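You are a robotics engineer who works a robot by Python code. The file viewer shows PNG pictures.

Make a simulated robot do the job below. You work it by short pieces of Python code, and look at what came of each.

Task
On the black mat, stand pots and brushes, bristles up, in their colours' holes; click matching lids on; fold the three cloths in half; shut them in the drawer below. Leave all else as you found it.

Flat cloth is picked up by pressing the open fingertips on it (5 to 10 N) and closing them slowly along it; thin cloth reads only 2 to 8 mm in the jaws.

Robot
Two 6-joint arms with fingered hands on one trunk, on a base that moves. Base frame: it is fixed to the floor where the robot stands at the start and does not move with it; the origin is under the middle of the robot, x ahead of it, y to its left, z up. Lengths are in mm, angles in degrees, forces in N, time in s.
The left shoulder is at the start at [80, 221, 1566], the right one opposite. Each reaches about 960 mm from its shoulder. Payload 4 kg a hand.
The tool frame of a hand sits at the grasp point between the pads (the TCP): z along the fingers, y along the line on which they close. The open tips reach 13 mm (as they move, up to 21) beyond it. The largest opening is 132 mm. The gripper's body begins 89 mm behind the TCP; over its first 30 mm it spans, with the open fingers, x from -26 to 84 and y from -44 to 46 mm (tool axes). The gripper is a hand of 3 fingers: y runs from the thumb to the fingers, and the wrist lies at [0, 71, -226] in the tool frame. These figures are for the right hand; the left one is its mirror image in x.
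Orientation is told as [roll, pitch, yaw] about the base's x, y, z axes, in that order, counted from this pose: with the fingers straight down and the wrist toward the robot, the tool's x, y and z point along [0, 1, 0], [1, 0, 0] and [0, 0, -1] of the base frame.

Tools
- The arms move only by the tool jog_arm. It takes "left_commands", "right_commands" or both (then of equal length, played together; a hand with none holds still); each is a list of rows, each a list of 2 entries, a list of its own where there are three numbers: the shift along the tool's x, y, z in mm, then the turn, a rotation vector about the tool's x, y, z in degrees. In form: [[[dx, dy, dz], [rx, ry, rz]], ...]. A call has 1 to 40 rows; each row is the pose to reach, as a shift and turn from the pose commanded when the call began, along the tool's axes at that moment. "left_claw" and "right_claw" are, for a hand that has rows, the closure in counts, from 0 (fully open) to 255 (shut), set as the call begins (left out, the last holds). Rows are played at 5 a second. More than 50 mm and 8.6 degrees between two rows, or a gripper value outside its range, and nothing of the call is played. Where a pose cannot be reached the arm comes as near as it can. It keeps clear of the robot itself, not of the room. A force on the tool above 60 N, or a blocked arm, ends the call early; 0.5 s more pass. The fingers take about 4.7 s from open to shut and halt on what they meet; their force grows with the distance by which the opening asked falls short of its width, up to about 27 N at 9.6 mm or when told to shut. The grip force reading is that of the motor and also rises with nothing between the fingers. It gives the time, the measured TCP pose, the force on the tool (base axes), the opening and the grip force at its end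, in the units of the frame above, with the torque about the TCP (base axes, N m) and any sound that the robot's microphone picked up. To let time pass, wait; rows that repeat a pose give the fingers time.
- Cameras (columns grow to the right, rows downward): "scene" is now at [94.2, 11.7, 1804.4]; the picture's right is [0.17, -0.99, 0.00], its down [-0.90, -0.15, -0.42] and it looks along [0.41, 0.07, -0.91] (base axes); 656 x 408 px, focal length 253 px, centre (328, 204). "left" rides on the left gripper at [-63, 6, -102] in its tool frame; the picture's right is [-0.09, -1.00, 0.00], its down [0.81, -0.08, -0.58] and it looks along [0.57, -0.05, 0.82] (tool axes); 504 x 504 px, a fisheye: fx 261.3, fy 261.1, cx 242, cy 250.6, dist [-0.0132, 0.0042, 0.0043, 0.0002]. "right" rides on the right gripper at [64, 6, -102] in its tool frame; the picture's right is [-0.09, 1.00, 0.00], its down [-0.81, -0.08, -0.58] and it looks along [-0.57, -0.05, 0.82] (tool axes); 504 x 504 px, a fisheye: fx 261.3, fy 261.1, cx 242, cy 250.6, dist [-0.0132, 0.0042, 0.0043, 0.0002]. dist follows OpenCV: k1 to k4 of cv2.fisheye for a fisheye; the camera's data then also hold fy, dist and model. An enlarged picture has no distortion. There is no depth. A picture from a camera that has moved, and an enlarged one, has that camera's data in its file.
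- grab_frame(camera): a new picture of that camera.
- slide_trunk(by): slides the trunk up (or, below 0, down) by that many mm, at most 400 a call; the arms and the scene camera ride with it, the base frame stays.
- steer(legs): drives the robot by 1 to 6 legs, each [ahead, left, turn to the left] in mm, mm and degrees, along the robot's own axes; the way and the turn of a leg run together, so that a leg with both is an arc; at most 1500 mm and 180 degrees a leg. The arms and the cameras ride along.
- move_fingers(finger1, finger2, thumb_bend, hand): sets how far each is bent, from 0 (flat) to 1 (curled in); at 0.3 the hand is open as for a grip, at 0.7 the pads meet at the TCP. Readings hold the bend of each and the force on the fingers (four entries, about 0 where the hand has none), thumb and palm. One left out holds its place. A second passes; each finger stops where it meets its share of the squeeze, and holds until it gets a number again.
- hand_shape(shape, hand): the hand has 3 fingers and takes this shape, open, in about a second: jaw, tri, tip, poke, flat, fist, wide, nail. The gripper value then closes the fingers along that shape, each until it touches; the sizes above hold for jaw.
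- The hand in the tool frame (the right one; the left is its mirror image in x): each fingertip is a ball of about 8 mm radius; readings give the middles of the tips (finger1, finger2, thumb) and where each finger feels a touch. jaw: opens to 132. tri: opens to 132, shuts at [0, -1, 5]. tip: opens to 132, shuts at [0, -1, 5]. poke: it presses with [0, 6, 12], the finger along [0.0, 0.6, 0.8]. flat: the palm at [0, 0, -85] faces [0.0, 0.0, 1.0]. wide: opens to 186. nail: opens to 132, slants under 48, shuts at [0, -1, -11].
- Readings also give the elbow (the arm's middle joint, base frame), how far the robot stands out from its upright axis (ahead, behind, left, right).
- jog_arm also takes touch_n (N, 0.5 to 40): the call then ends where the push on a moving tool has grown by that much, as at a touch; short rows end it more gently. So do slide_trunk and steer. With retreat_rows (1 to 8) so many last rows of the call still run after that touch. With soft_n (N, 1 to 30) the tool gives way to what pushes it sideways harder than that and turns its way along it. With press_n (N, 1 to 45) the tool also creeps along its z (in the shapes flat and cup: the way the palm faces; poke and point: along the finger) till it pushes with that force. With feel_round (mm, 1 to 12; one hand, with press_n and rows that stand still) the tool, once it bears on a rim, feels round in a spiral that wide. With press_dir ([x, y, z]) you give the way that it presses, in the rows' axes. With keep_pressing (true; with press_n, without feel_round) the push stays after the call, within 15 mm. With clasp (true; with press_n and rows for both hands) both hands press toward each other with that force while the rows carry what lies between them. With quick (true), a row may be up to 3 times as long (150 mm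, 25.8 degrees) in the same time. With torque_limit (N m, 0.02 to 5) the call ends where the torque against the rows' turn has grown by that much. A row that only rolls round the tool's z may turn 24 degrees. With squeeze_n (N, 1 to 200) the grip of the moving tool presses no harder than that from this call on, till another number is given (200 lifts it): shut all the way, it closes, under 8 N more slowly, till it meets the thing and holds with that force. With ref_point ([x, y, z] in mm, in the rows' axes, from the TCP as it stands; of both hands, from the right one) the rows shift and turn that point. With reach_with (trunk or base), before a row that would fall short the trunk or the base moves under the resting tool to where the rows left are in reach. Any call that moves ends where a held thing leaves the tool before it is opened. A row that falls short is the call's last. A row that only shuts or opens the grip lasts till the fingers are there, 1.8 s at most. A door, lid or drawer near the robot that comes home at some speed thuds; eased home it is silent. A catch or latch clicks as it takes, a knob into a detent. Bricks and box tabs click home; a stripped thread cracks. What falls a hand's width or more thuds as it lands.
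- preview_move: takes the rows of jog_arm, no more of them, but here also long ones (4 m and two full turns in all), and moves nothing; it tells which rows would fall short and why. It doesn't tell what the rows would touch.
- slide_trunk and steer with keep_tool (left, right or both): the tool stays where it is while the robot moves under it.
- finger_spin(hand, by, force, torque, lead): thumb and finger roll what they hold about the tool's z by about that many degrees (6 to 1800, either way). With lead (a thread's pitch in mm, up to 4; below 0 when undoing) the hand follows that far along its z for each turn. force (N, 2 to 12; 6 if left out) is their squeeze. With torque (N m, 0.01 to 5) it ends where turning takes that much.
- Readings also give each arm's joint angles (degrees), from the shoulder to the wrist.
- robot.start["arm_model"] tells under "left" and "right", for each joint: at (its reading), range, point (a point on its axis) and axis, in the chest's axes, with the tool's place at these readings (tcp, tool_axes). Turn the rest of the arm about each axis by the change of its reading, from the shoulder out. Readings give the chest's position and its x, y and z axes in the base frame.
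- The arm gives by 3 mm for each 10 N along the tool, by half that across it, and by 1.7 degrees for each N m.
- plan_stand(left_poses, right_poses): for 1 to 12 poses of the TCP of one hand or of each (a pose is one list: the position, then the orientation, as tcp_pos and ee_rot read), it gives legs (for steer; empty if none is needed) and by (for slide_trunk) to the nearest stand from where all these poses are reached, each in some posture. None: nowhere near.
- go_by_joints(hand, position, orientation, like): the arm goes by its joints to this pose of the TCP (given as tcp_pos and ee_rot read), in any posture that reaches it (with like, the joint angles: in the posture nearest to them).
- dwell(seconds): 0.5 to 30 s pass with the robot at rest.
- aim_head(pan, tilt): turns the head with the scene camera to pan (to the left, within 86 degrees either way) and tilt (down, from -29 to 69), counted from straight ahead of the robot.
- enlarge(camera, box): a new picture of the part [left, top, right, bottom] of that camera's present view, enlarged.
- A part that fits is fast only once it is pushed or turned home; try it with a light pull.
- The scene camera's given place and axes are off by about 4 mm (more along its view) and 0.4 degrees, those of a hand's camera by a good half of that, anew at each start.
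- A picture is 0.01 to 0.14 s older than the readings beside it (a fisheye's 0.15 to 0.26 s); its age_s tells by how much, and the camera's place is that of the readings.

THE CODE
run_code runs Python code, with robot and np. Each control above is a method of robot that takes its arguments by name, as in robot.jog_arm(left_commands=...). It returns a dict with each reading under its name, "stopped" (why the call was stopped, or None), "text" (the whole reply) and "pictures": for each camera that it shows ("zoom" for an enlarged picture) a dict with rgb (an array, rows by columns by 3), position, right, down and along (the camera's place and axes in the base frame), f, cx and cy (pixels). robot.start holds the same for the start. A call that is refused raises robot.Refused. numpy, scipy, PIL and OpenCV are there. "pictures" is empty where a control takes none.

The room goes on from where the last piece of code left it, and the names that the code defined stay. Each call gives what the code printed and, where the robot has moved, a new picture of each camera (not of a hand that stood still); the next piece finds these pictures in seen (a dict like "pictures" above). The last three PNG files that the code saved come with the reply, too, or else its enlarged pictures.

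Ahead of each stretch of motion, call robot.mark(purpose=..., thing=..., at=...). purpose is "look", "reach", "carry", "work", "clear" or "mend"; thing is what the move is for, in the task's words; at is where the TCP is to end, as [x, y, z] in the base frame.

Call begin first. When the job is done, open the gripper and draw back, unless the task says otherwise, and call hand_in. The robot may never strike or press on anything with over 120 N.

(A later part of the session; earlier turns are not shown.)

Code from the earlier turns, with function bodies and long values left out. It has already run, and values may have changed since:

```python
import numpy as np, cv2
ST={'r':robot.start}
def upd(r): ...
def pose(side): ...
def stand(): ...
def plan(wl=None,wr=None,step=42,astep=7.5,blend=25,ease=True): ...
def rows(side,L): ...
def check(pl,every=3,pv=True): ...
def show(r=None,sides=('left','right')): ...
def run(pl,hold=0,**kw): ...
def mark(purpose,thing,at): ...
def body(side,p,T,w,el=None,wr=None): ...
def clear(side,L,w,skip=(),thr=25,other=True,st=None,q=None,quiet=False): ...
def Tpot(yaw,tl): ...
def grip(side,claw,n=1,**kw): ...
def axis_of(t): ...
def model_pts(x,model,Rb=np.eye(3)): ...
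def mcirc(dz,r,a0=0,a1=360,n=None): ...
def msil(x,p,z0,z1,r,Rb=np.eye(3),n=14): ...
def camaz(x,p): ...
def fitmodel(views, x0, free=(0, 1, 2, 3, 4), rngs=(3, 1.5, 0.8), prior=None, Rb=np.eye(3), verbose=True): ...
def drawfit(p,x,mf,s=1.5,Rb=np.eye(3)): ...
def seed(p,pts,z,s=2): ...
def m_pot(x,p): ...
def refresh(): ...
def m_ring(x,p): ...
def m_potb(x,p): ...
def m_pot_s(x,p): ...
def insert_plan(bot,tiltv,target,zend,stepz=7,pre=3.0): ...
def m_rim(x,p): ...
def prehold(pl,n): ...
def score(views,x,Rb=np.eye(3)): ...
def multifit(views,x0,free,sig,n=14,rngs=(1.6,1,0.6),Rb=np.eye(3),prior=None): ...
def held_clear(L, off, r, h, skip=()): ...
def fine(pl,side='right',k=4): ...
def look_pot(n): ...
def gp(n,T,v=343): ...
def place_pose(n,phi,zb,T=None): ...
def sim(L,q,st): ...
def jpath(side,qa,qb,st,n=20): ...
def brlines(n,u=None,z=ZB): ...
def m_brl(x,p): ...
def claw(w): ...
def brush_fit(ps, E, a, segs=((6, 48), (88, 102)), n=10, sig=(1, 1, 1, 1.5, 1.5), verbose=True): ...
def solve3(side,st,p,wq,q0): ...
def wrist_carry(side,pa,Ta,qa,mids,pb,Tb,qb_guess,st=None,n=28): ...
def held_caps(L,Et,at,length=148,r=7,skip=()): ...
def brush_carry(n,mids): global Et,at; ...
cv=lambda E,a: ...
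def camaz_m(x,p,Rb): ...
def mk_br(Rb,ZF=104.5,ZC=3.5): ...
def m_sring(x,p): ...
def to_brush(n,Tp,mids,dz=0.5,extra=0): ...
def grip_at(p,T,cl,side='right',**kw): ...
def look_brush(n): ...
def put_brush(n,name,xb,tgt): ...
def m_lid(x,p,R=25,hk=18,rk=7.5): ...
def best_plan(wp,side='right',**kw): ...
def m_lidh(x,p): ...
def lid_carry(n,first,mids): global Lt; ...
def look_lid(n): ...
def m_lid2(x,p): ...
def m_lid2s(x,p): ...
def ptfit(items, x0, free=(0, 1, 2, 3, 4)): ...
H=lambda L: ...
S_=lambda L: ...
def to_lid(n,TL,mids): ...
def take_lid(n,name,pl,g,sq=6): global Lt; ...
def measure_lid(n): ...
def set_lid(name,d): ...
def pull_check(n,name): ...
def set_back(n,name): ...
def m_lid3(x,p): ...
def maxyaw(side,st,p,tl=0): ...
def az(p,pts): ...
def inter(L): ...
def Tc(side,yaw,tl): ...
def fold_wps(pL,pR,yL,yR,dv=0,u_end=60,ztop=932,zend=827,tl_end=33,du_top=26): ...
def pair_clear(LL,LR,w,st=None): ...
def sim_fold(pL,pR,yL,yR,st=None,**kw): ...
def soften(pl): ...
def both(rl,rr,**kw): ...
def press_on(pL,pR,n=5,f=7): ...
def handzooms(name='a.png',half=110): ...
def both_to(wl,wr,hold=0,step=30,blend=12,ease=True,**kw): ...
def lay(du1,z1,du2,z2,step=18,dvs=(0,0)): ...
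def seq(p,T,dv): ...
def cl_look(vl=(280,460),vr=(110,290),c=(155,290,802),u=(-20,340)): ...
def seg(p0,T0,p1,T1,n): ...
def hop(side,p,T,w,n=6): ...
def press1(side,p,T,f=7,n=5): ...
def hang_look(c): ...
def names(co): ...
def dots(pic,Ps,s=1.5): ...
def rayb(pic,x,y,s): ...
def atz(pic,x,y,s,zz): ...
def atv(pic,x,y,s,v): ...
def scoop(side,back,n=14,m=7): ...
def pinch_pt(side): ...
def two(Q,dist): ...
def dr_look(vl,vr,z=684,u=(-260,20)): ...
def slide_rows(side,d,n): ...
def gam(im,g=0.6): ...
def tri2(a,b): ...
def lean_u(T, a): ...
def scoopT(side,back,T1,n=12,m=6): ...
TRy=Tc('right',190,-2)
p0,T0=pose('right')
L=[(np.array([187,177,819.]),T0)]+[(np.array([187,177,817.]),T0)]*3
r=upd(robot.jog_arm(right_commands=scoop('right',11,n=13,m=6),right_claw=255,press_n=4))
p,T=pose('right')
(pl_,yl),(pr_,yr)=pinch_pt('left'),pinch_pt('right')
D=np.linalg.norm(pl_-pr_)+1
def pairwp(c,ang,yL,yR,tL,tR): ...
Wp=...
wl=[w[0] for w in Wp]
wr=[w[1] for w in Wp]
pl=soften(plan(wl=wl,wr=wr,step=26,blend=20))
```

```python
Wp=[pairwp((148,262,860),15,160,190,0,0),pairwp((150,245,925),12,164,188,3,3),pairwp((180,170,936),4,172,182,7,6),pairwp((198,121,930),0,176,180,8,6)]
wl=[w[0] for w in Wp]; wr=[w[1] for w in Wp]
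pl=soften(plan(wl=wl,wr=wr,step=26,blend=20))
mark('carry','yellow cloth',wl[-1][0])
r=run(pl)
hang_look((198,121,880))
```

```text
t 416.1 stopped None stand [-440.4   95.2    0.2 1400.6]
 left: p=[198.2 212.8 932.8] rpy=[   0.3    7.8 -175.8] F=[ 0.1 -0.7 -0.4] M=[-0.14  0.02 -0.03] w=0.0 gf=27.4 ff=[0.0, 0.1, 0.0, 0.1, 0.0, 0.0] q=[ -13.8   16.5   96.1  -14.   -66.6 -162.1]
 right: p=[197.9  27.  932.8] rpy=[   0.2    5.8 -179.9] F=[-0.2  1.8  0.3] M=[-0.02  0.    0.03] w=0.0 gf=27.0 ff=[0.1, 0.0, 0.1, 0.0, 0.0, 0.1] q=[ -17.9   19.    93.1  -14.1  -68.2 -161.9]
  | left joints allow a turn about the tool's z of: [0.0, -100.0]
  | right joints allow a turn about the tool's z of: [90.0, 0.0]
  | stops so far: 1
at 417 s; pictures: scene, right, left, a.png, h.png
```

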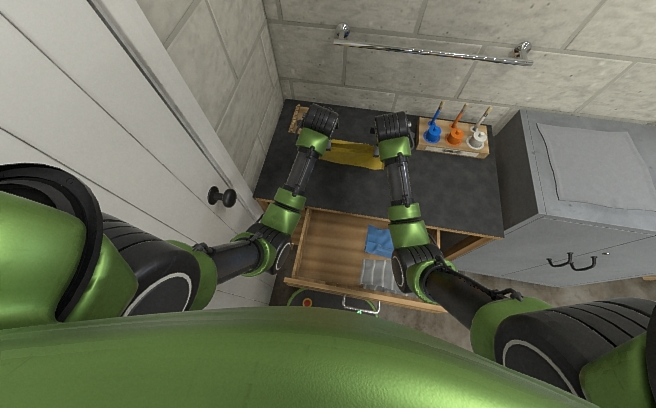

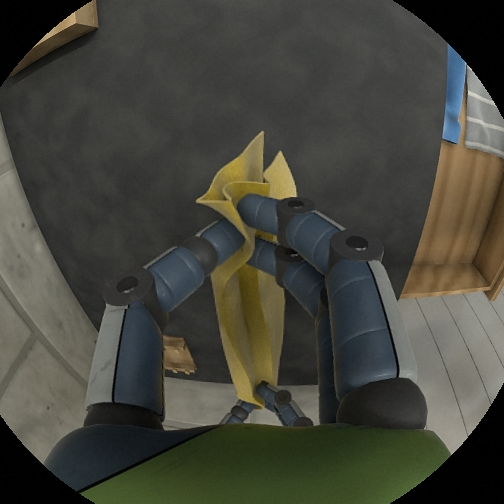

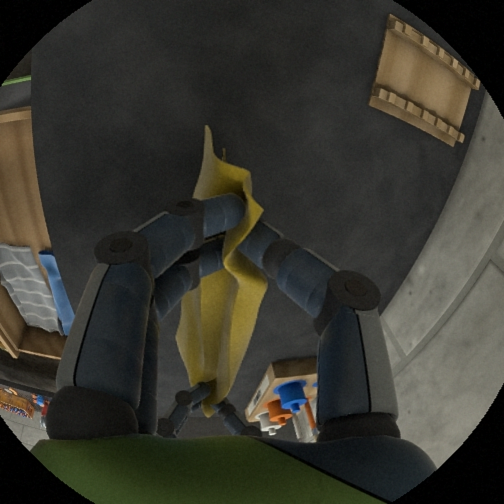

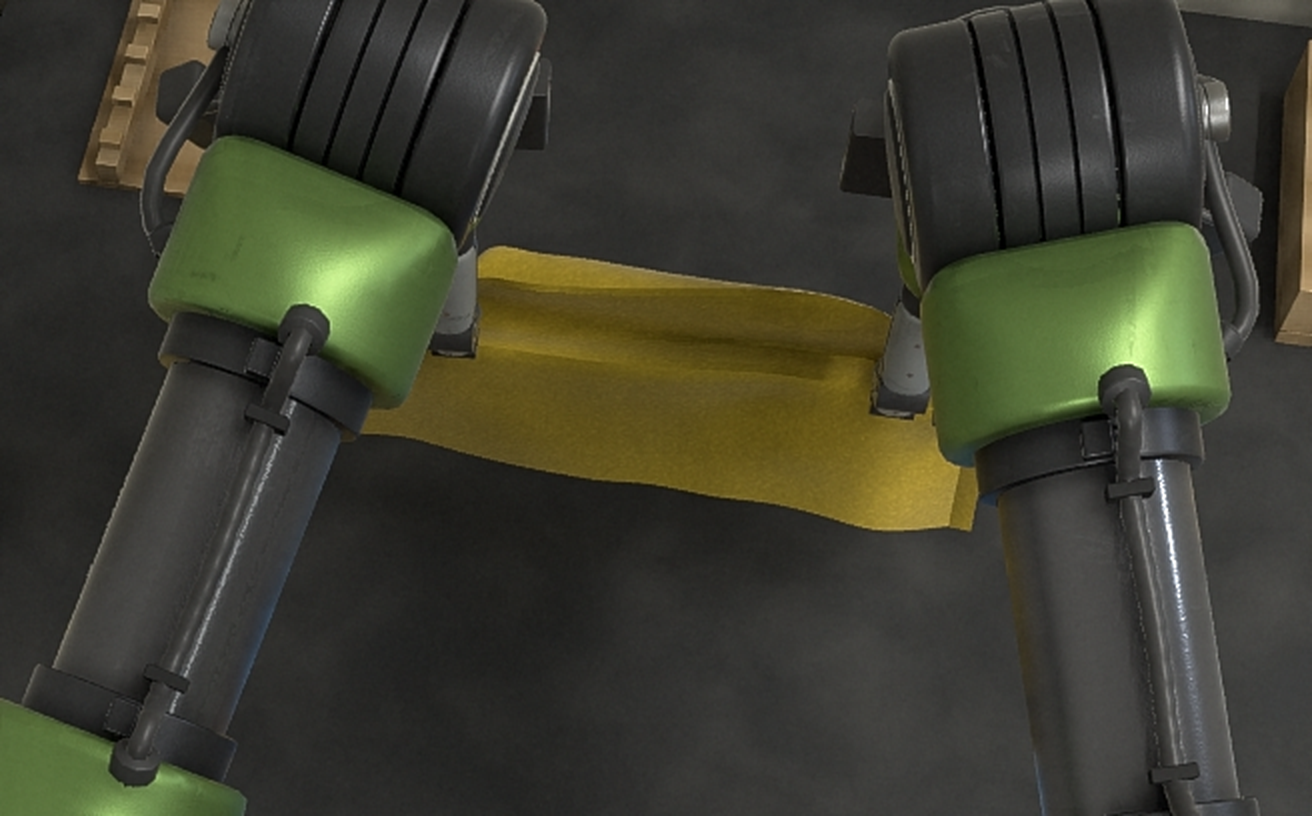

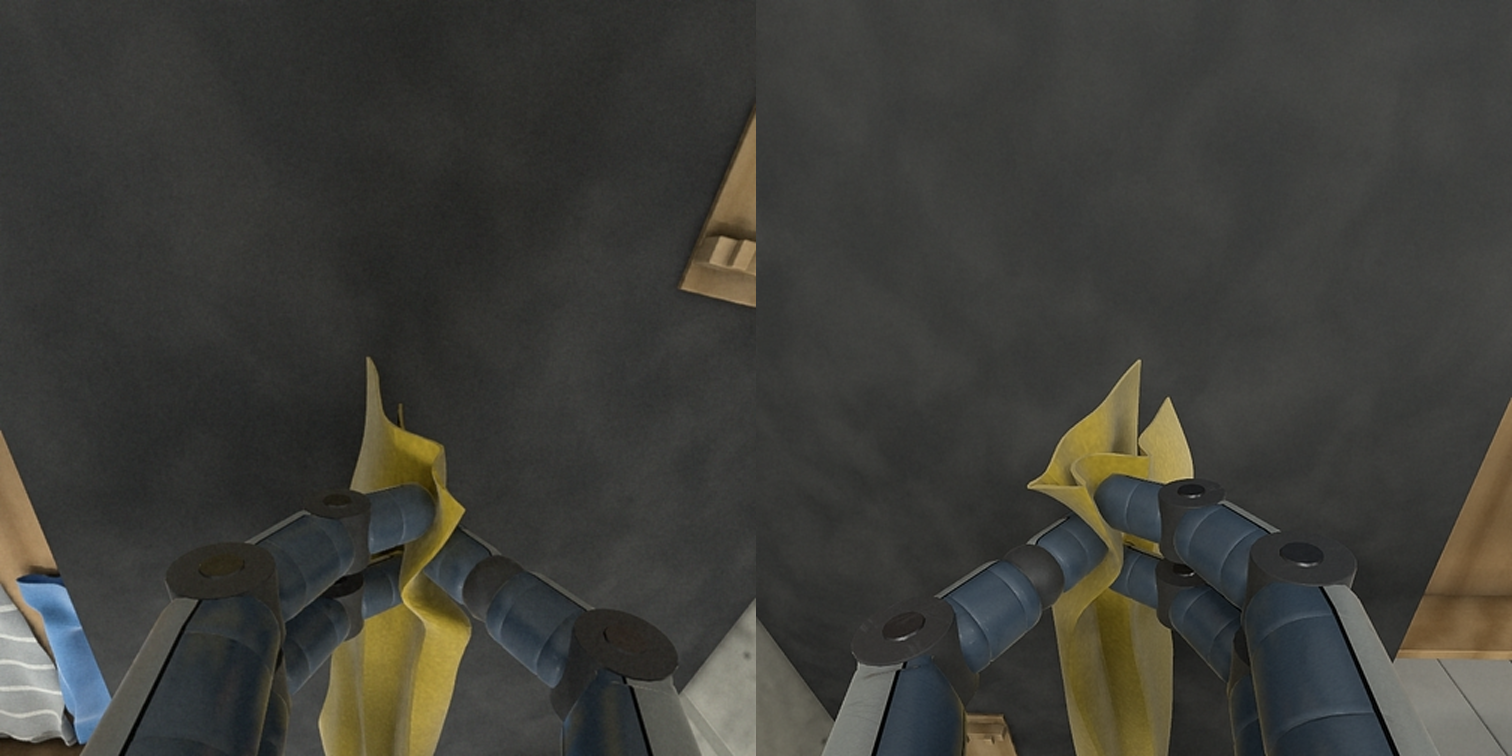

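```python
Wp=[pairwp((196,121,897),0,176,180,8,6),pairwp((168,121,856),0,176,180,8,6),pairwp((135,121,829),0,176,180,8,6),pairwp((104,121,817),0,176,180,8,6)]
wl=[w[0] for w in Wp]; wr=[w[1] for w in Wp]
pl=soften(plan(wl=wl,wr=wr,step=20,blend=20))
mark('carry','yellow cloth',wl[-1][0])
r=run(pl)
cl_look(vl=(130,300),vr=(-60,110),c=(140,121,802),u=(20,260))
```

```text
t 419.8 stopped None stand [-441.6   95.1    0.2 1400.6]
 left: p=[104.5 213.1 820.8] rpy=[   0.6    8.2 -176.1] F=[ 0.3  0.  -0.2] M=[-0.1  -0.01 -0.01] w=0.0 gf=27.2 ff=[0.0, 0.0, 0.1, 0.0, 0.0, 0.0] q=[ -16.8   -0.1   97.9  -18.4  -52.7 -154.4]
 right: p=[103.1  29.1 821.2] rpy=[   0.2    5.8 -179.9] F=[ 0.8 -0.2  1.7] M=[0.05 0.05 0.02] w=0.0 gf=26.7 ff=[0.1, 0.1, 0.0, 0.1, 0.0, 0.0] q=[ -22.3    3.1   95.1  -19.5  -56.2 -152.8]
  | left joints allow a turn about the tool's z of: [10.0, -110.0]
  | right joints allow a turn about the tool's z of: [100.0, -10.0]
  | stops so far: 1
at 424 s; pictures: scene, right, left, a.png, h.png
```

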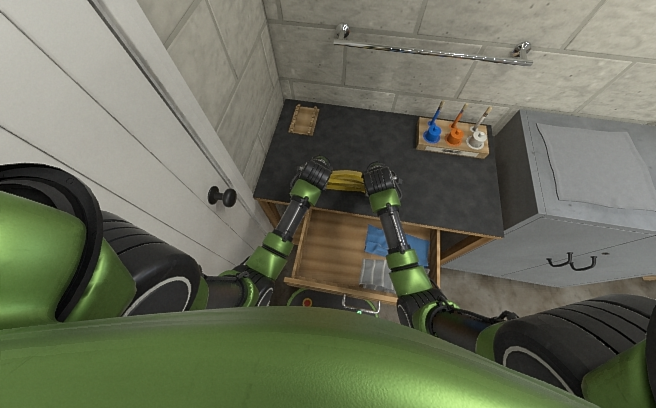

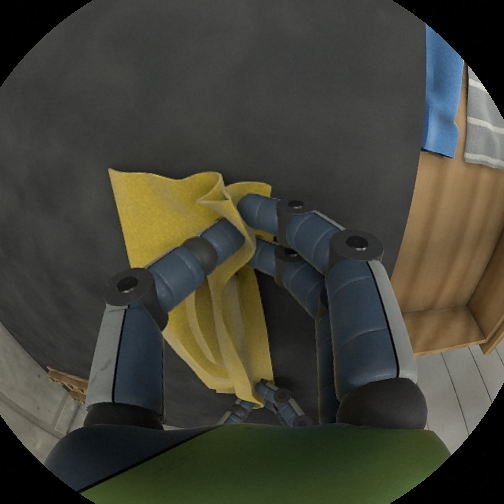

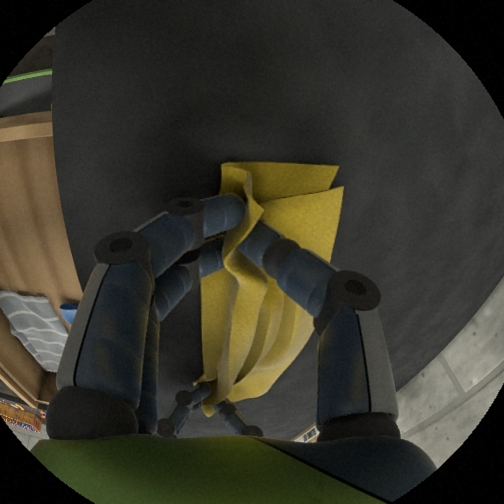

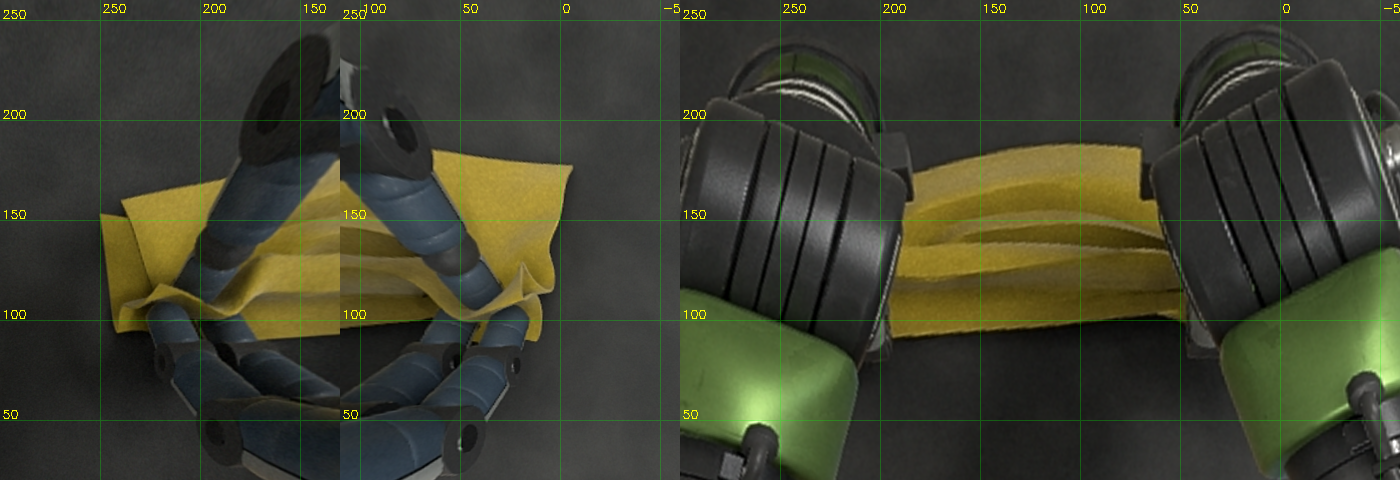

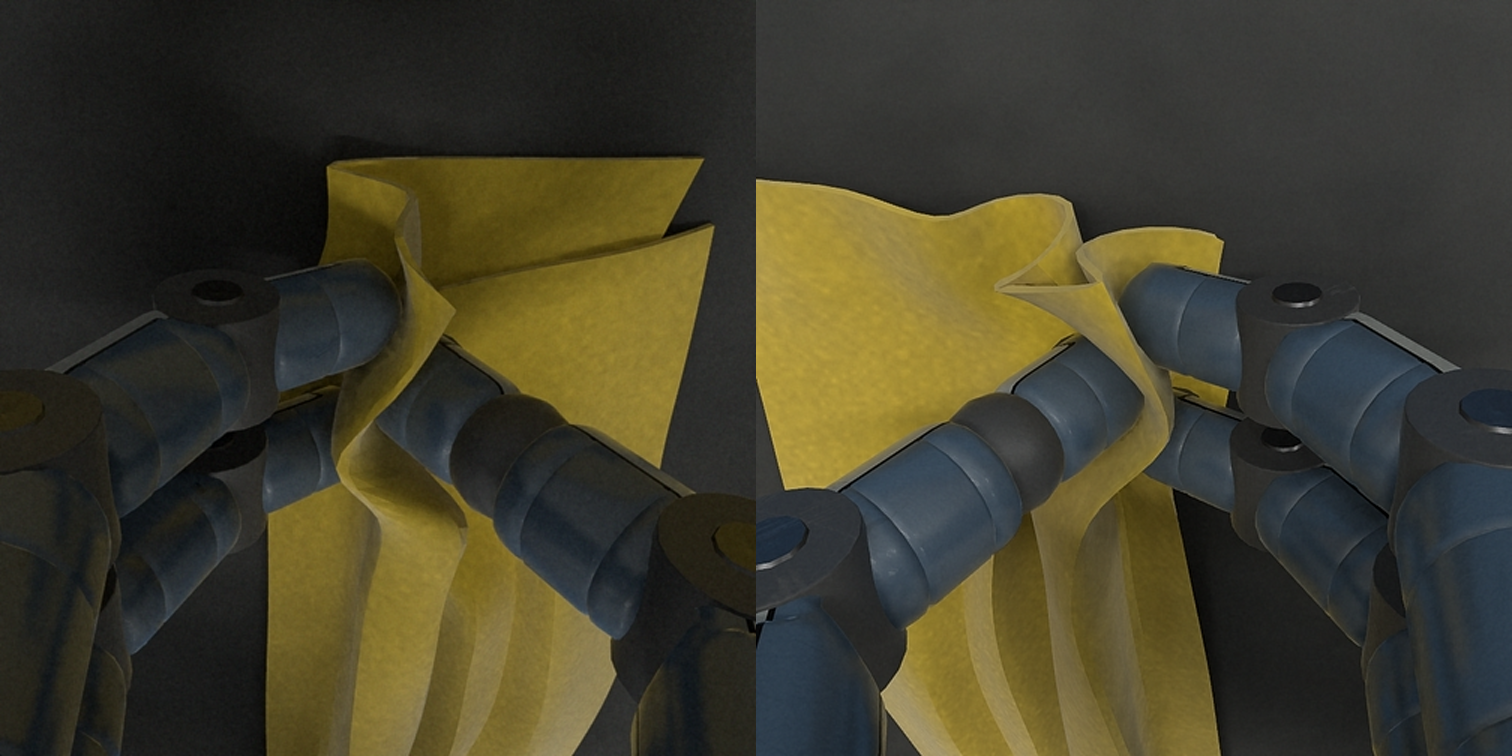

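```python
Wp=[pairwp((62,119,816),0,176,180,8,6)]
wl=[w[0] for w in Wp]; wr=[w[1] for w in Wp]
pl=soften(plan(wl=wl,wr=wr,step=16,blend=20))
mark('carry','yellow cloth',wl[-1][0])
r=run(pl)
cl_look(vl=(130,300),vr=(-60,110),c=(100,121,802),u=(-10,230))
```

```text
t 425.8 stopped None stand [-441.9   95.2    0.2 1400.7]
 left: p=[ 62.2 211.9 819.9] rpy=[   0.7    7.8 -176. ] F=[ 1.2  0.2 -0.1] M=[-0.13  0.12 -0.03] w=0.0 gf=26.8 ff=[0.0, 0.1, 0.0, 0.0, 0.0, 0.0] q=[ -18.8   -5.9  104.   -19.9  -54.  -152.1]
 right: p=[ 62.2  27.7 820.4] rpy=[ -0.5   6.2 180. ] F=[1.5 0.9 1.6] M=[0.02 0.04 0.01] w=0.0 gf=26.9 ff=[0.0, 0.0, 0.0, 0.1, 0.1, 0.0] q=[ -24.3   -3.1  101.6  -20.7  -56.7 -150.4]
  | left joints allow a turn about the tool's z of: [10.0, -100.0]
  | right joints allow a turn about the tool's z of: [100.0, -10.0]
  | stops so far: 1
at 430 s; pictures: scene, right, left, a.png, h.png
```

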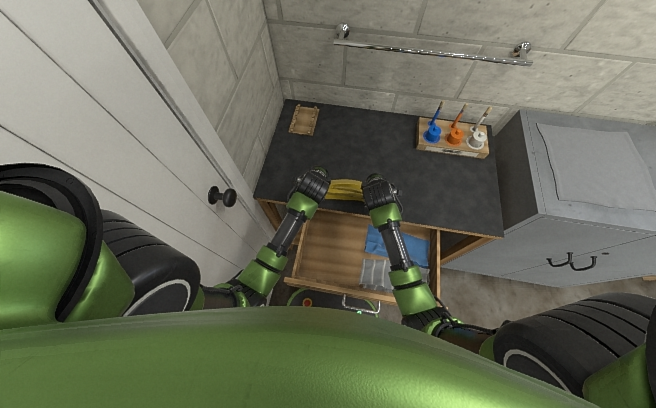

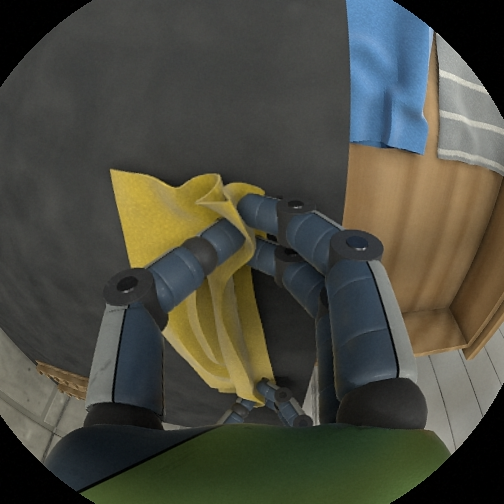

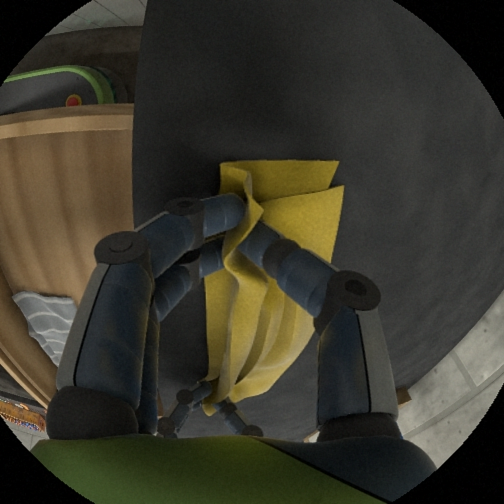

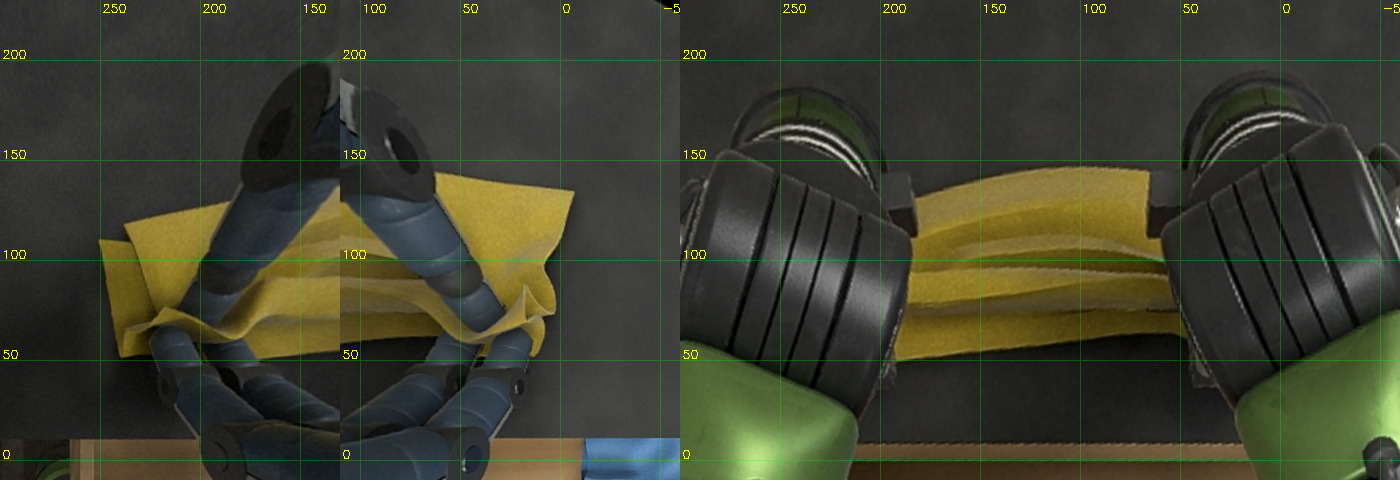

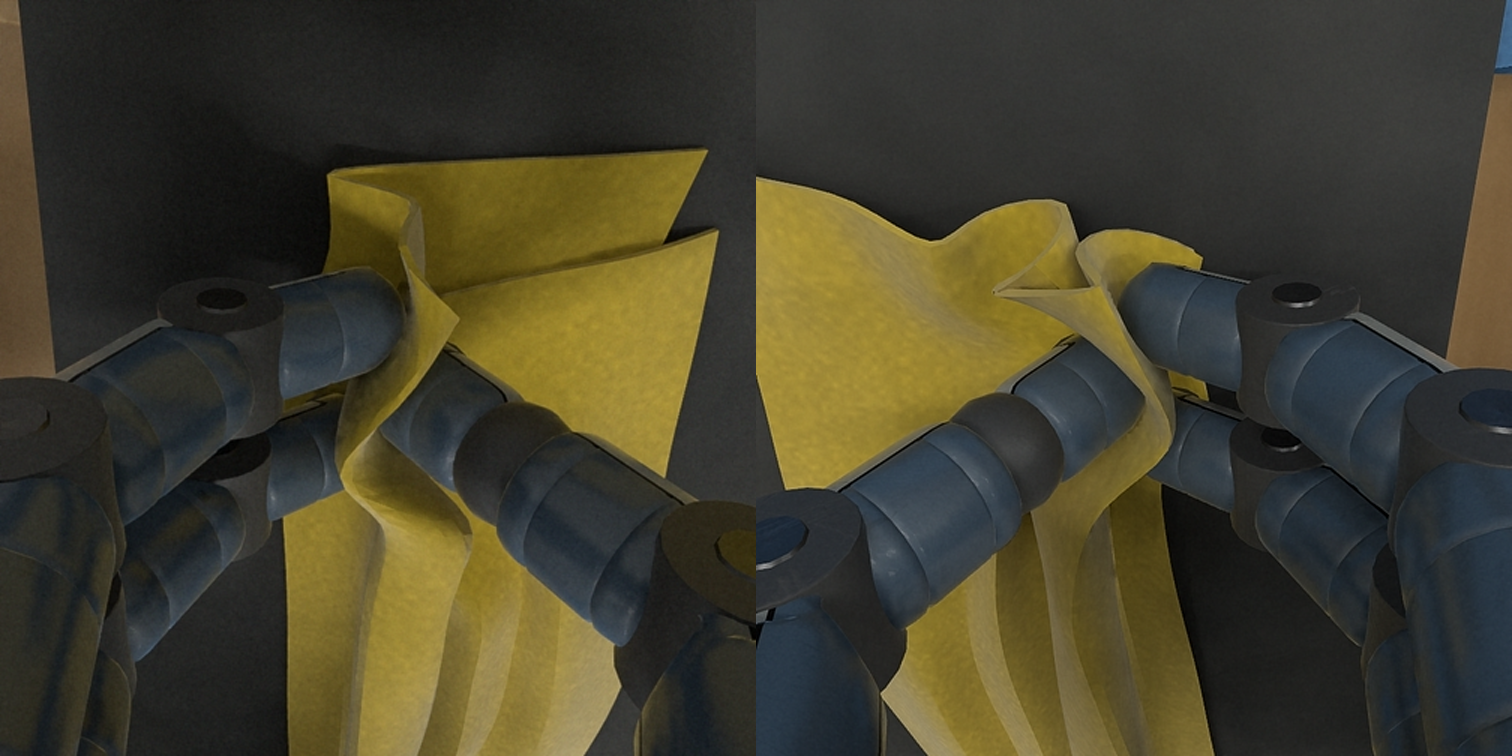

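```python
vc=113
Wp=[pairwp((22,116,825),0,176,180,10,10),pairwp((-22,vc,822),0,176,180,12,12),pairwp((-50,vc,788),0,176,180,15,15),pairwp((-64,vc,750),0,176,180,18,18),pairwp((-76,vc,720),0,176,180,20,20),pairwp((-88,vc,708),0,176,180,21,21),pairwp((-100,vc,707),0,176,180,21,21)]
wl=[w[0] for w in Wp]; wr=[w[1] for w in Wp]
pl=soften(plan(wl=wl,wr=wr,step=20,blend=16))
check(pl,3)
k=[i for i,a in enumerate(pl['left']) if a[0][0]<-10][0]
clear('left',pl['left'][k:],0,thr=45); clear('right',pl['right'][k:],0,thr=45); pair_clear(pl['left'],pl['right'],0)
for tl_,u_ in ((21,-104),(8,-130),(-10,-170)):
    clear('left',[(np.array([u_,203,714.]),Tc('left',176,tl_))],30,thr=45,other=False); clear('right',[(np.array([u_,26,714.]),Tc('right',180,tl_))],30,thr=45,other=False)
```

```text
left 14 rows
  0 p=[ 51.7 210.9 822.3] e= 0.0 dq=   2 q=[ -19.3   -7.5  105.6  -20.6  -53.8 -151.2] el=[-375.9  319.3 1024.4] wr=[ -51.   206.5 1035.2]
  3 p=[ -6.  206.2 827.2] e= 0.0 dq=   3 q=[ -25.1  -17.   113.8  -27.5  -52.6 -142.8] el=[-431.4  346.2 1031.3] wr=[-119.2  201.3 1034.6]
  6 p=[-49.2 205.1 791.4] e= 0.0 dq=   6 q=[ -31.5  -24.1  111.6  -40.3  -45.7 -126.5] el=[-466.3  377.1 1043.2] wr=[-175.8  200.2  990.9]
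  9 p=[-71.4 205.1 737.3] e= 0.0 dq=   8 q=[ -37.2  -26.1  101.9  -58.4  -40.3 -104. ] el=[-469.5  394.2 1047.5] wr=[-211.9  200.2  927.3]
 12 p=[-98.2 205.1 711.3] e= 0.0 dq=   1 q=[-44.1 -27.7  97.3 -68.8 -43.1 -88.9] el=[-466.6  413.1 1051.4] wr=[-244.9  200.2  896.6]
 13 p=[-100.8  205.1  711. ] e= 0.0 dq=   1 q=[-44.7 -27.9  97.3 -68.9 -43.6 -88.4] el=[-466.5  415.2 1052. ] wr=[-247.5  200.2  896.3]
right 14 rows
  0 p=[ 51.7  26.7 822.6] e= 0.0 dq=   2 q=[ -25.3   -4.6  103.1  -22.   -56.3 -149.1] el=[-356.9 -123.  1024. ] wr=[ -46.6   25.2 1037.6]
  3 p=[ -6.3  22.  827. ] e= 0.0 dq=   3 q=[ -31.1  -14.7  112.   -29.8  -54.5 -140.7] el=[-413.6 -156.7 1028.4] wr=[-119.6   22.  1034.6]
  6 p=[-49.7  20.9 791.4] e= 0.0 dq=   6 q=[ -38.   -21.6  110.   -42.3  -48.8 -124.7] el=[-444.4 -189.9 1038. ] wr=[-176.4   20.9  991. ]
  9 p=[-72.   20.9 737.2] e= 0.0 dq=   7 q=[ -44.1  -23.4  100.2  -58.8  -44.4 -103.6] el=[-445.1 -205.8 1041.3] wr=[-212.7   20.9  927.2]
 12 p=[-98.9  20.9 711.1] e= 0.0 dq=   1 q=[-51.2 -24.7  95.5 -67.7 -47.6 -90. ] el=[-439.9 -221.8 1044.1] wr=[-245.7   20.9  896.4]
 13 p=[-101.5   20.9  710.7] e= 0.0 dq=   1 q=[-51.8 -24.9  95.6 -67.8 -48.  -89.5] el=[-439.6 -223.6 1044.5] wr=[-248.3   20.9  896. ]
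every row is in reach
left fingertips at the last pose, as now bent (base frame): [[390.0, 391.0, 703.0], [395.0, 367.0, 703.0], [403.0, 383.0, 709.0]]
right fingertips at the last pose, as now bent (base frame): [[434.0, 189.0, 703.0], [429.0, 212.0, 703.0], [442.0, 203.0, 708.0]]
 left n=10 ikerr=0.0 qmin=[ -45.  -28.   97.  -69.  -51. -138.] qmax=[-27. -20. 115. -31. -40. -88.] dq=8 {'lwall': (-1.2, 'arm', 9), 'dfloor': (9.9, 'tip', 9), 'mat': (14.5, 'tip', 0), 'dwL': (23.3, 'fing', 6)}
 right n=10 ikerr=0.0 qmin=[ -52.  -25.   95.  -68.  -53. -137.] qmax=[-33. -18. 113. -33. -44. -90.] dq=8 {'dfloor': (9.9, 'tip', 9), 'mat': (14.8, 'tip', 0)}
 pair (np.float64(51.2), 'wrist', 'wrist', 3)
 left n=1 ikerr=0.0 qmin=[-46. -28.  98. -69. -45. -88.] qmax=[-46. -28.  98. -69. -45. -88.] dq=0 {'lwall': (-4.8, 'arm', 0), 'dfloor': (7.5, 'tip', 0), 'dwL': (25.9, 'fing', 0)}
 right n=1 ikerr=0.0 qmin=[-53. -25.  96. -67. -50. -90.] qmax=[-53. -25.  96. -67. -50. -90.] dq=0 {'dfloor': (7.8, 'tip', 0)}
 left n=1 ikerr=0.0 qmin=[ -42.  -28.  103.  -46.  -47. -111.] qmax=[ -42.  -28.  103.  -46.  -47. -111.] dq=0 {'lwall': (4.3, 'arm', 0), 'dfloor': (12.4, 'tip', 0), 'dwL': (25.9, 'fing', 0), 'dwF': (33.9, 'fing', 0)}
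 right n=1 ikerr=0.0 qmin=[ -49.  -25.  101.  -46.  -51. -109.] qmax=[ -49.  -25.  101.  -46.  -51. -109.] dq=0 {'dfloor': (12.5, 'tip', 0), 'dwF': (34.6, 'fing', 0)}
 left n=1 ikerr=0.0 qmin=[ -36.  -26.  105.  -22.  -58. -132.] qmax=[ -36.  -26.  105.  -22.  -58. -132.] dq=0 {'dfloor': (11.8, 'tip', 0), 'dwF': (14.6, 'fing', 0), 'dfront': (22.4, 'fing', 0), 'lwall': (24.4, 'arm', 0), 'dwL': (26.1, 'fing', 0)}
 right n=1 ikerr=0.0 qmin=[ -43.  -23.  103.  -23.  -60. -129.] qmax=[ -43.  -23.  103.  -23.  -60. -129.] dq=0 {'dfloor': (11.8, 'tip', 0), 'dwF': (15.3, 'fing', 0), 'dfront': (23.1, 'fing', 0)}
at 434 s; pictures: scene
```

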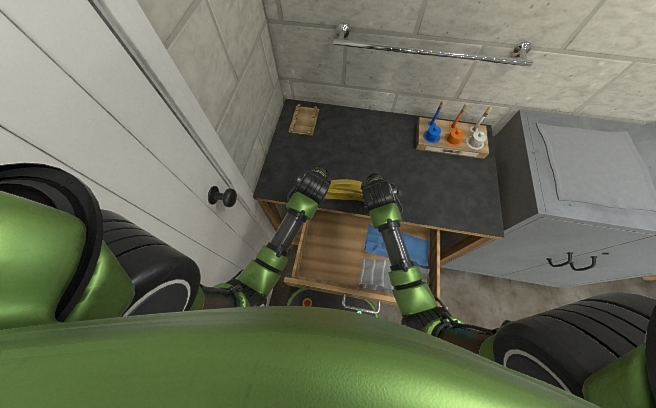

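```python
for st in ((-442,40,0.2,1400.6),(-470,45,0.2,1400.6),(-480,30,0.2,1400.6)):
    print(st)
    clear('left',pl['left'],0,thr=60,st=st,other=False); clear('right',pl['right'],0,thr=45,st=st,other=False); pair_clear(pl['left'],pl['right'],0,st=st)
    clear('left',[(np.array([u_,203,714.]),Tc('left',176,tl_)) for tl_,u_ in ((21,-104),(8,-130),(-10,-170))]+[(np.array([-150,203,850.]),Tc('left',176,0))],30,thr=60,other=False,st=st)
```

```text
(-442, 40, 0.2, 1400.6)
 left n=14 ikerr=0.0 qmin=[ -27.  -32.   99.  -70.  -51. -162.] qmax=[-10. -10. 117. -12. -26. -94.] dq=12 {'mat': (7.5, 'tip', 0), 'dfloor': (9.9, 'tip', 13), 'dwL': (23.3, 'fing', 10), 'dfront': (57.6, 'wrist', 13), 'dwF': (58.2, 'fing', 13)}
 right n=14 ikerr=0.0 qmin=[ -60.  -18.   91.  -66.  -60. -141.] qmax=[-33.  -1. 109. -27. -53. -88.] dq=6 {'mat': (8.1, 'tip', 0), 'dfloor': (9.9, 'tip', 13)}
 pair (np.float64(51.2), 'wrist', 'wrist', 3)
 left n=4 ikerr=0.0 qmin=[ -29.  -35.  100.  -70.  -61. -149.] qmax=[-21. -29. 132. -16. -29. -94.] dq=32 {'dfloor': (7.5, 'tip', 0), 'dwF': (14.6, 'fing', 2), 'dfront': (22.4, 'fing', 2), 'dwL': (25.9, 'fing', 1)}
(-470, 45, 0.2, 1400.6)
 left n=14 ikerr=0.0 qmin=[ -24.  -29.   97.  -66.  -51. -162.] qmax=[ -10.   -5.  114.  -12.  -25. -101.] dq=11 {'mat': (7.5, 'tip', 0), 'dfloor': (9.9, 'tip', 13), 'dwL': (23.3, 'fing', 10), 'dfront': (57.6, 'wrist', 13), 'dwF': (58.2, 'fing', 13)}
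 right n=14 ikerr=0.0 qmin=[ -54.  -17.   90.  -66.  -58. -144.] qmax=[-30.   3. 106. -26. -48. -92.] dq=7 {'mat': (8.1, 'tip', 0), 'dfloor': (9.9, 'tip', 13)}
 pair (np.float64(51.2), 'wrist', 'wrist', 3)
 left n=4 ikerr=0.0 qmin=[ -25.  -31.   99.  -66.  -63. -152.] qmax=[ -19.  -25.  130.  -15.  -27. -100.] dq=31 {'dfloor': (7.5, 'tip', 0), 'dwF': (14.6, 'fing', 2), 'dfront': (22.4, 'fing', 2), 'dwL': (25.9, 'fing', 1)}
(-480, 30, 0.2, 1400.6)
 left n=14 ikerr=0.0 qmin=[ -18.  -28.   97.  -62.  -51. -166.] qmax=[  -7.   -4.  113.  -10.  -20. -108.] dq=12 {'mat': (7.5, 'tip', 0), 'dfloor': (9.9, 'tip', 13), 'dwL': (23.3, 'fing', 10), 'dfront': (57.6, 'wrist', 13), 'dwF': (58.2, 'fing', 13)}
 right n=14 ikerr=0.0 qmin=[ -54.  -14.   88.  -65.  -58. -142.] qmax=[-31.   5. 104. -27. -49. -92.] dq=6 {'mat': (8.1, 'tip', 0), 'dfloor': (9.9, 'tip', 13)}
 pair (np.float64(51.2), 'wrist', 'wrist', 3)
 left n=4 ikerr=0.0 qmin=[ -19.  -30.   98.  -62.  -62. -158.] qmax=[ -15.  -25.  129.  -12.  -22. -107.] dq=33 {'dfloor': (7.5, 'tip', 0), 'dwF': (14.6, 'fing', 2), 'dfront': (22.4, 'fing', 2), 'dwL': (25.9, 'fing', 1)}
at 434 s; pictures: none, as the robot has not moved
```

```python
st=stand()
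mark('carry','yellow cloth',pose('left')[0])
r=upd(robot.steer(legs=[[-470-st[0],43-st[1],0]],keep_tool='both')); show(r)
pl=soften(plan(wl=wl,wr=wr,step=20,blend=16))
k=[i for i,a in enumerate(pl['left']) if a[0][0]<-10][0]
clear('left',pl['left'][k:],0,thr=60); clear('right',pl['right'][k:],0,thr=60); check(pl,20)
```

```text
t 437.1 stopped None stand [-468.5   42.8    0.2 1400.6]
 left: p=[ 62.9 211.6 819.6] rpy=[   0.7    7.8 -176. ] F=[ 0.2 -0.9  0.1] M=[-0.04 -0.    0.02] w=0.0 gf=26.8 ff=[0.0, 0.0, 0.0, 0.0, 0.0, 0.0] q=[  -9.4   -3.8  101.8  -11.7  -51.4 -163.4]
 right: p=[ 63.   27.4 820.1] rpy=[ -0.4   6.1 180. ] F=[-0.3 -0.8  2.6] M=[0.09 0.03 0.04] w=0.0 gf=27.2 ff=[0.0, 0.0, 0.0, 0.1, 0.0, 0.0] q=[ -29.4    4.4   93.3  -24.6  -57.9 -144.6]
  | stops so far: 1
 left n=10 ikerr=0.0 qmin=[ -24.  -29.   98.  -66.  -46. -155.] qmax=[ -14.  -19.  114.  -19.  -25. -101.] dq=11 {'dfloor': (9.9, 'tip', 9), 'mat': (14.5, 'tip', 0), 'dwL': (23.3, 'fing', 6), 'dfront': (57.6, 'wrist', 9), 'dwF': (58.2, 'fing', 9)}
 right n=10 ikerr=0.0 qmin=[ -54.  -17.   90.  -66.  -57. -132.] qmax=[-39. -10. 106. -36. -49. -91.] dq=7 {'dfloor': (9.9, 'tip', 9), 'mat': (14.8, 'tip', 0), 'dfront': (57.3, 'wrist', 9), 'dwF': (58.2, 'fing', 9)}
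left 14 rows
  0 p=[ 52.5 210.7 822. ] e= 0.0 dq=   2 q=[  -9.6   -5.4  103.4  -12.2  -51.1 -162.8] el=[-389.5  262.7 1024.2] wr=[ -50.2  206.3 1034.9]
 13 p=[-100.8  205.1  711. ] e= 0.0 dq=   1 q=[ -23.8  -28.9   97.9  -66.   -25.3 -100.8] el=[-527.7  322.4 1054.3] wr=[-247.5  200.2  896.3]
right 14 rows
  0 p=[ 52.4  26.5 822.3] e= 0.0 dq=   2 q=[ -30.4    2.8   94.9  -25.9  -57.8 -143.4] el=[-341.6 -149.9 1028.2] wr=[ -45.6   25.3 1037.5]
 13 p=[-101.5   20.9  710.7] e= 0.0 dq=   0 q=[-54.4 -16.8  90.  -65.8 -51.3 -91.3] el=[-431.8 -237.3 1030.6] wr=[-248.3   20.9  896. ]
every row is in reach
left fingertips at the last pose, as now bent (base frame): [[390.0, 390.0, 704.0], [395.0, 367.0, 704.0], [403.0, 382.0, 709.0]]
right fingertips at the last pose, as now bent (base frame): [[434.0, 189.0, 704.0], [430.0, 212.0, 704.0], [442.0, 203.0, 709.0]]
at 437 s; pictures: scene
```

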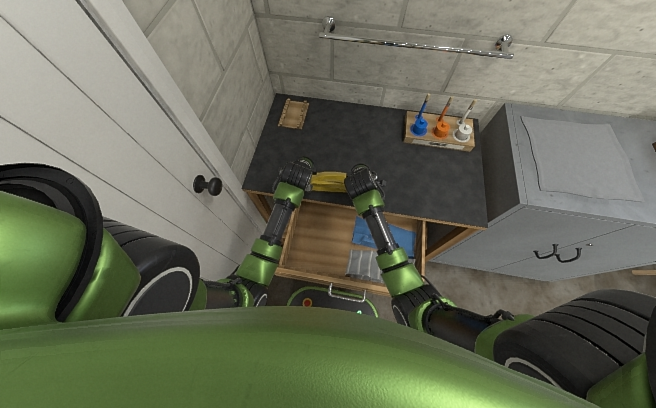

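```python
mark('carry','yellow cloth',wl[-1][0])
r=run(pl)
dr_look((110,270),(-50,110),z=688,u=(-200,60))
```

```text
t 440.7 stopped None stand [-470.2   42.8    0.2 1400.7]
 left: p=[-101.4  204.8  711.3] rpy=[   1.4   21.  -175.7] F=[0.3 0.5 0.5] M=[-0.14  0.   -0.07] w=0.0 gf=27.4 ff=[0.0, 0.0, 0.1, 0.0, 0.1, 0.0] q=[ -24.6  -29.    98.1  -66.5  -26.  -100.3]
 right: p=[-102.    21.3  710.9] rpy=[  0.1  21.1 180. ] F=[0.2 0.8 0.9] M=[-0.02  0.01 -0.02] w=0.0 gf=27.2 ff=[0.0, 0.1, 0.1, 0.1, 0.0, 0.0] q=[-54.6 -17.   90.2 -66.2 -51.7 -91. ]
  | left joints allow a turn about the tool's z of: [10.0, -320.0]
  | right joints allow a turn about the tool's z of: [300.0, -30.0]
  | stops so far: 1
at 441 s; pictures: scene, right, left, a.png, h.png
```

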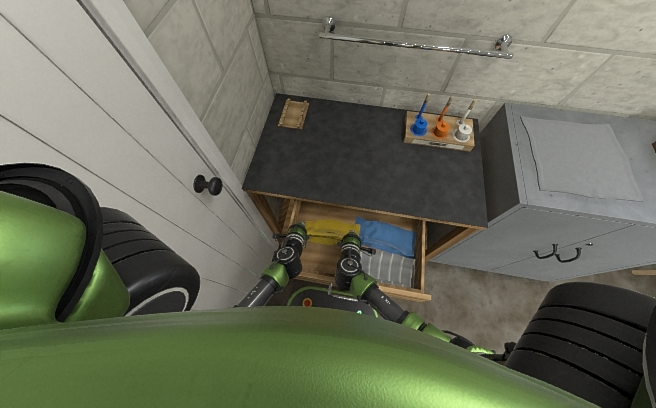

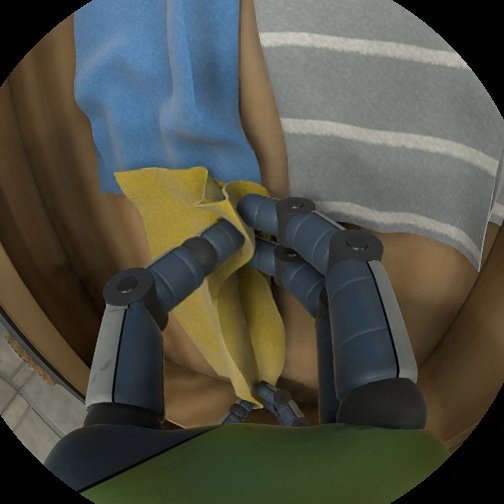

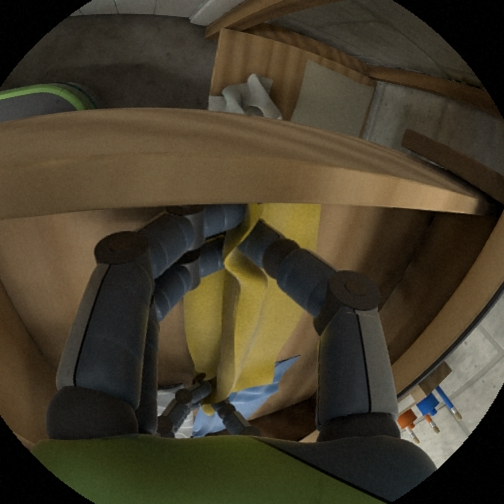

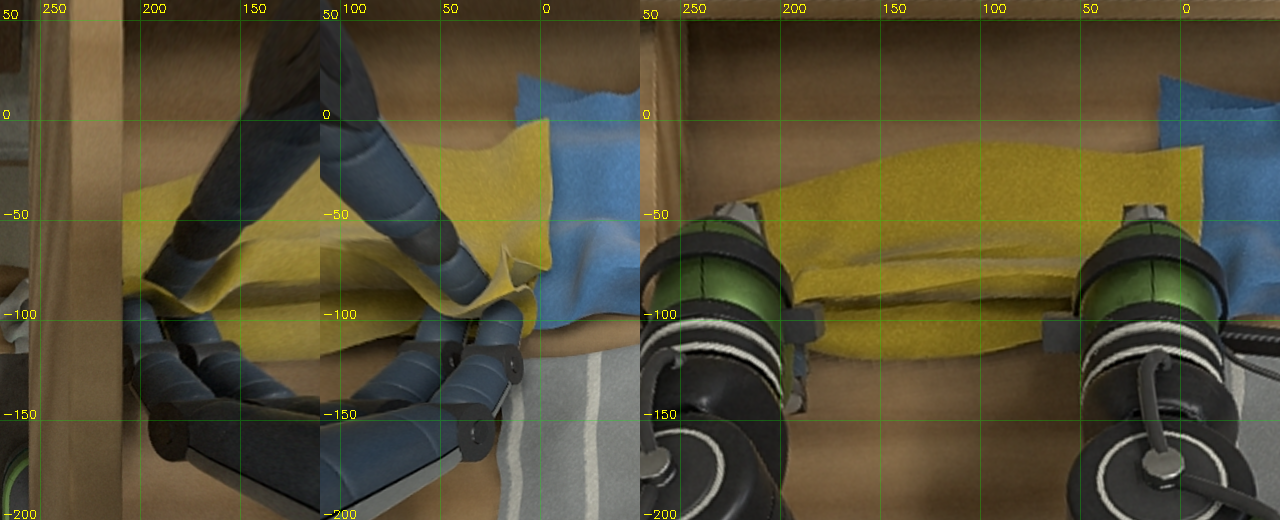

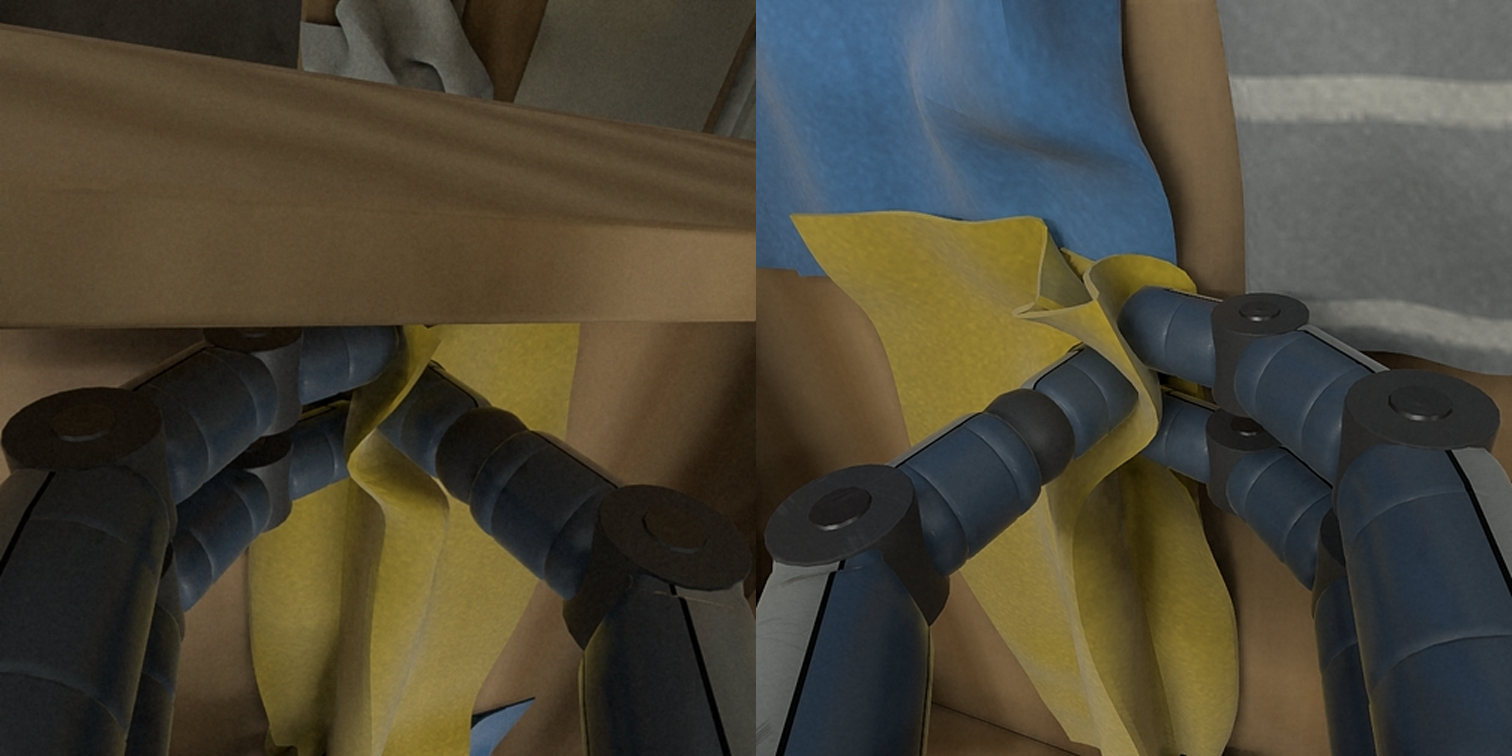

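```python
def sweep(side,yaw,u1,dv,tl1,zc):
    p0,T0=pose(side); th0=p0+T0@np.array(ST['r'][side+'_fingertips'][2]); y0=-ST['r'][side+'_fingertips'][2][1]
    L=[]
    ss=[0.0,0.04,0.12,0.25,0.42,0.6,0.78,0.92,1.0]; tt=[0.1,0.25,0.42,0.6,0.76,0.9,1,1,1]
    for i,(s,t) in enumerate(zip(ss,tt)):
        T=Tc(side,yaw,21+(tl1-21)*t); y=y0+(24-y0)*min(1,(i+1)/6)
        th_=np.array([th0[0]+(u1-th0[0])*s,th0[1]+dv*s,th0[2]+(zc-th0[2])*min(1,2*s)])
        L.append((th_-T@np.array([0,-y,4]),T))
    return L
LL=sweep('left',176,-136,-2,-4,708); LR=sweep('right',180,-128,6,-8,710)
def up(L,dv):
    p,T=L[-1]; return L+[(p+np.array(d,float)*[1,dv,1],T) for d in ((0,0,8),(3,0,26),(8,0.2,55),(14,0.5,88),(20,0.85,116),(23,1,126))]
LL=up(LL,-12); LR=up(LR,-14)
clear('left',LL,30,thr=40); clear('right',LR,30,thr=40); pair_clear(LL,LR,30)
for a,b in zip(LL,LR): print(a[0].round(0),b[0].round(0))
```

```text
left n=15 ikerr=0.0 qmin=[ -23.  -29.   99.  -58.  -68. -153.] qmax=[ -20.  -25.  126.  -16.  -26. -109.] dq=11 {'dfloor': (5.3, 'tip', 0), 'dwF': (17.9, 'fing', 8), 'dwL': (24.8, 'fing', 0), 'dfront': (26.7, 'fing', 8)}
 right n=15 ikerr=0.0 qmin=[ -53.  -16.   91.  -61.  -80. -140.] qmax=[-40. -12. 117. -20. -51. -96.] dq=8 {'dfloor': (5.3, 'tip', 0), 'dwF': (32.4, 'fing', 8), 'dfront': (39.8, 'fing', 8)}
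 pair (np.float64(42.7), 'wrist', 'wrist', 8)
[-104.  204.  711.] [-105.   21.  711.]
[-109.  204.  711.] [-109.   21.  711.]
[-115.  203.  711.] [-114.   22.  711.]
[-123.  203.  711.] [-122.   23.  713.]
[-133.  202.  712.] [-130.   24.  714.]
[-143.  202.  713.] [-138.   25.  716.]
[-151.  201.  714.] [-144.   26.  717.]
[-156.  201.  714.] [-149.   27.  717.]
[-160.  201.  714.] [-151.   27.  717.]
[-160.  201.  722.] [-151.   27.  725.]
[-157.  201.  740.] [-148.   27.  743.]
[-152.  199.  769.] [-143.   24.  772.]
[-146.  195.  802.] [-137.   20.  805.]
[-140.  191.  830.] [-131.   15.  833.]
[-137.  189.  840.] [-128.   13.  843.]
at 441 s; pictures: none, as the robot has not moved
```

```python
mark('clear','yellow cloth',LL[-1][0])
r=both(rows('left',LL),rows('right',LR),left_claw=claw(30),right_claw=claw(30))
dr_look((110,270),(-50,110),z=688,u=(-240,60))
```

```text
t 444.2 stopped None stand [-469.7   42.8    0.2 1400.6]
 left: p=[-135.8  189.1  839. ] rpy=[  -0.1   -3.8 -176. ] F=[ 0.8  0.7 -0.6] M=[-0.1   0.15 -0.01] w=31.4 gf=0.0 ff=[0.0, 0.1, 0.0, 0.1, 0.1, 0.1] q=[ -22.   -25.6  125.8  -16.1  -67.6 -152.7]
 right: p=[-127.4   12.9  842.6] rpy=[   0.    -7.9 -179.9] F=[-0.4 -0.1 -0.2] M=[ 0.02 -0.07  0.01] w=30.0 gf=0.0 ff=[0.1, 0.1, 0.1, 0.1, 0.0, 0.1] q=[ -40.3  -13.1  117.7  -20.6  -79.6 -140.3]
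  | left joints allow a turn about the tool's z of: [10.0, -70.0]
  | right joints allow a turn about the tool's z of: [60.0, -20.0]
  | stops so far: 1
at 444 s; pictures: scene, right, left, a.png, h.png
```

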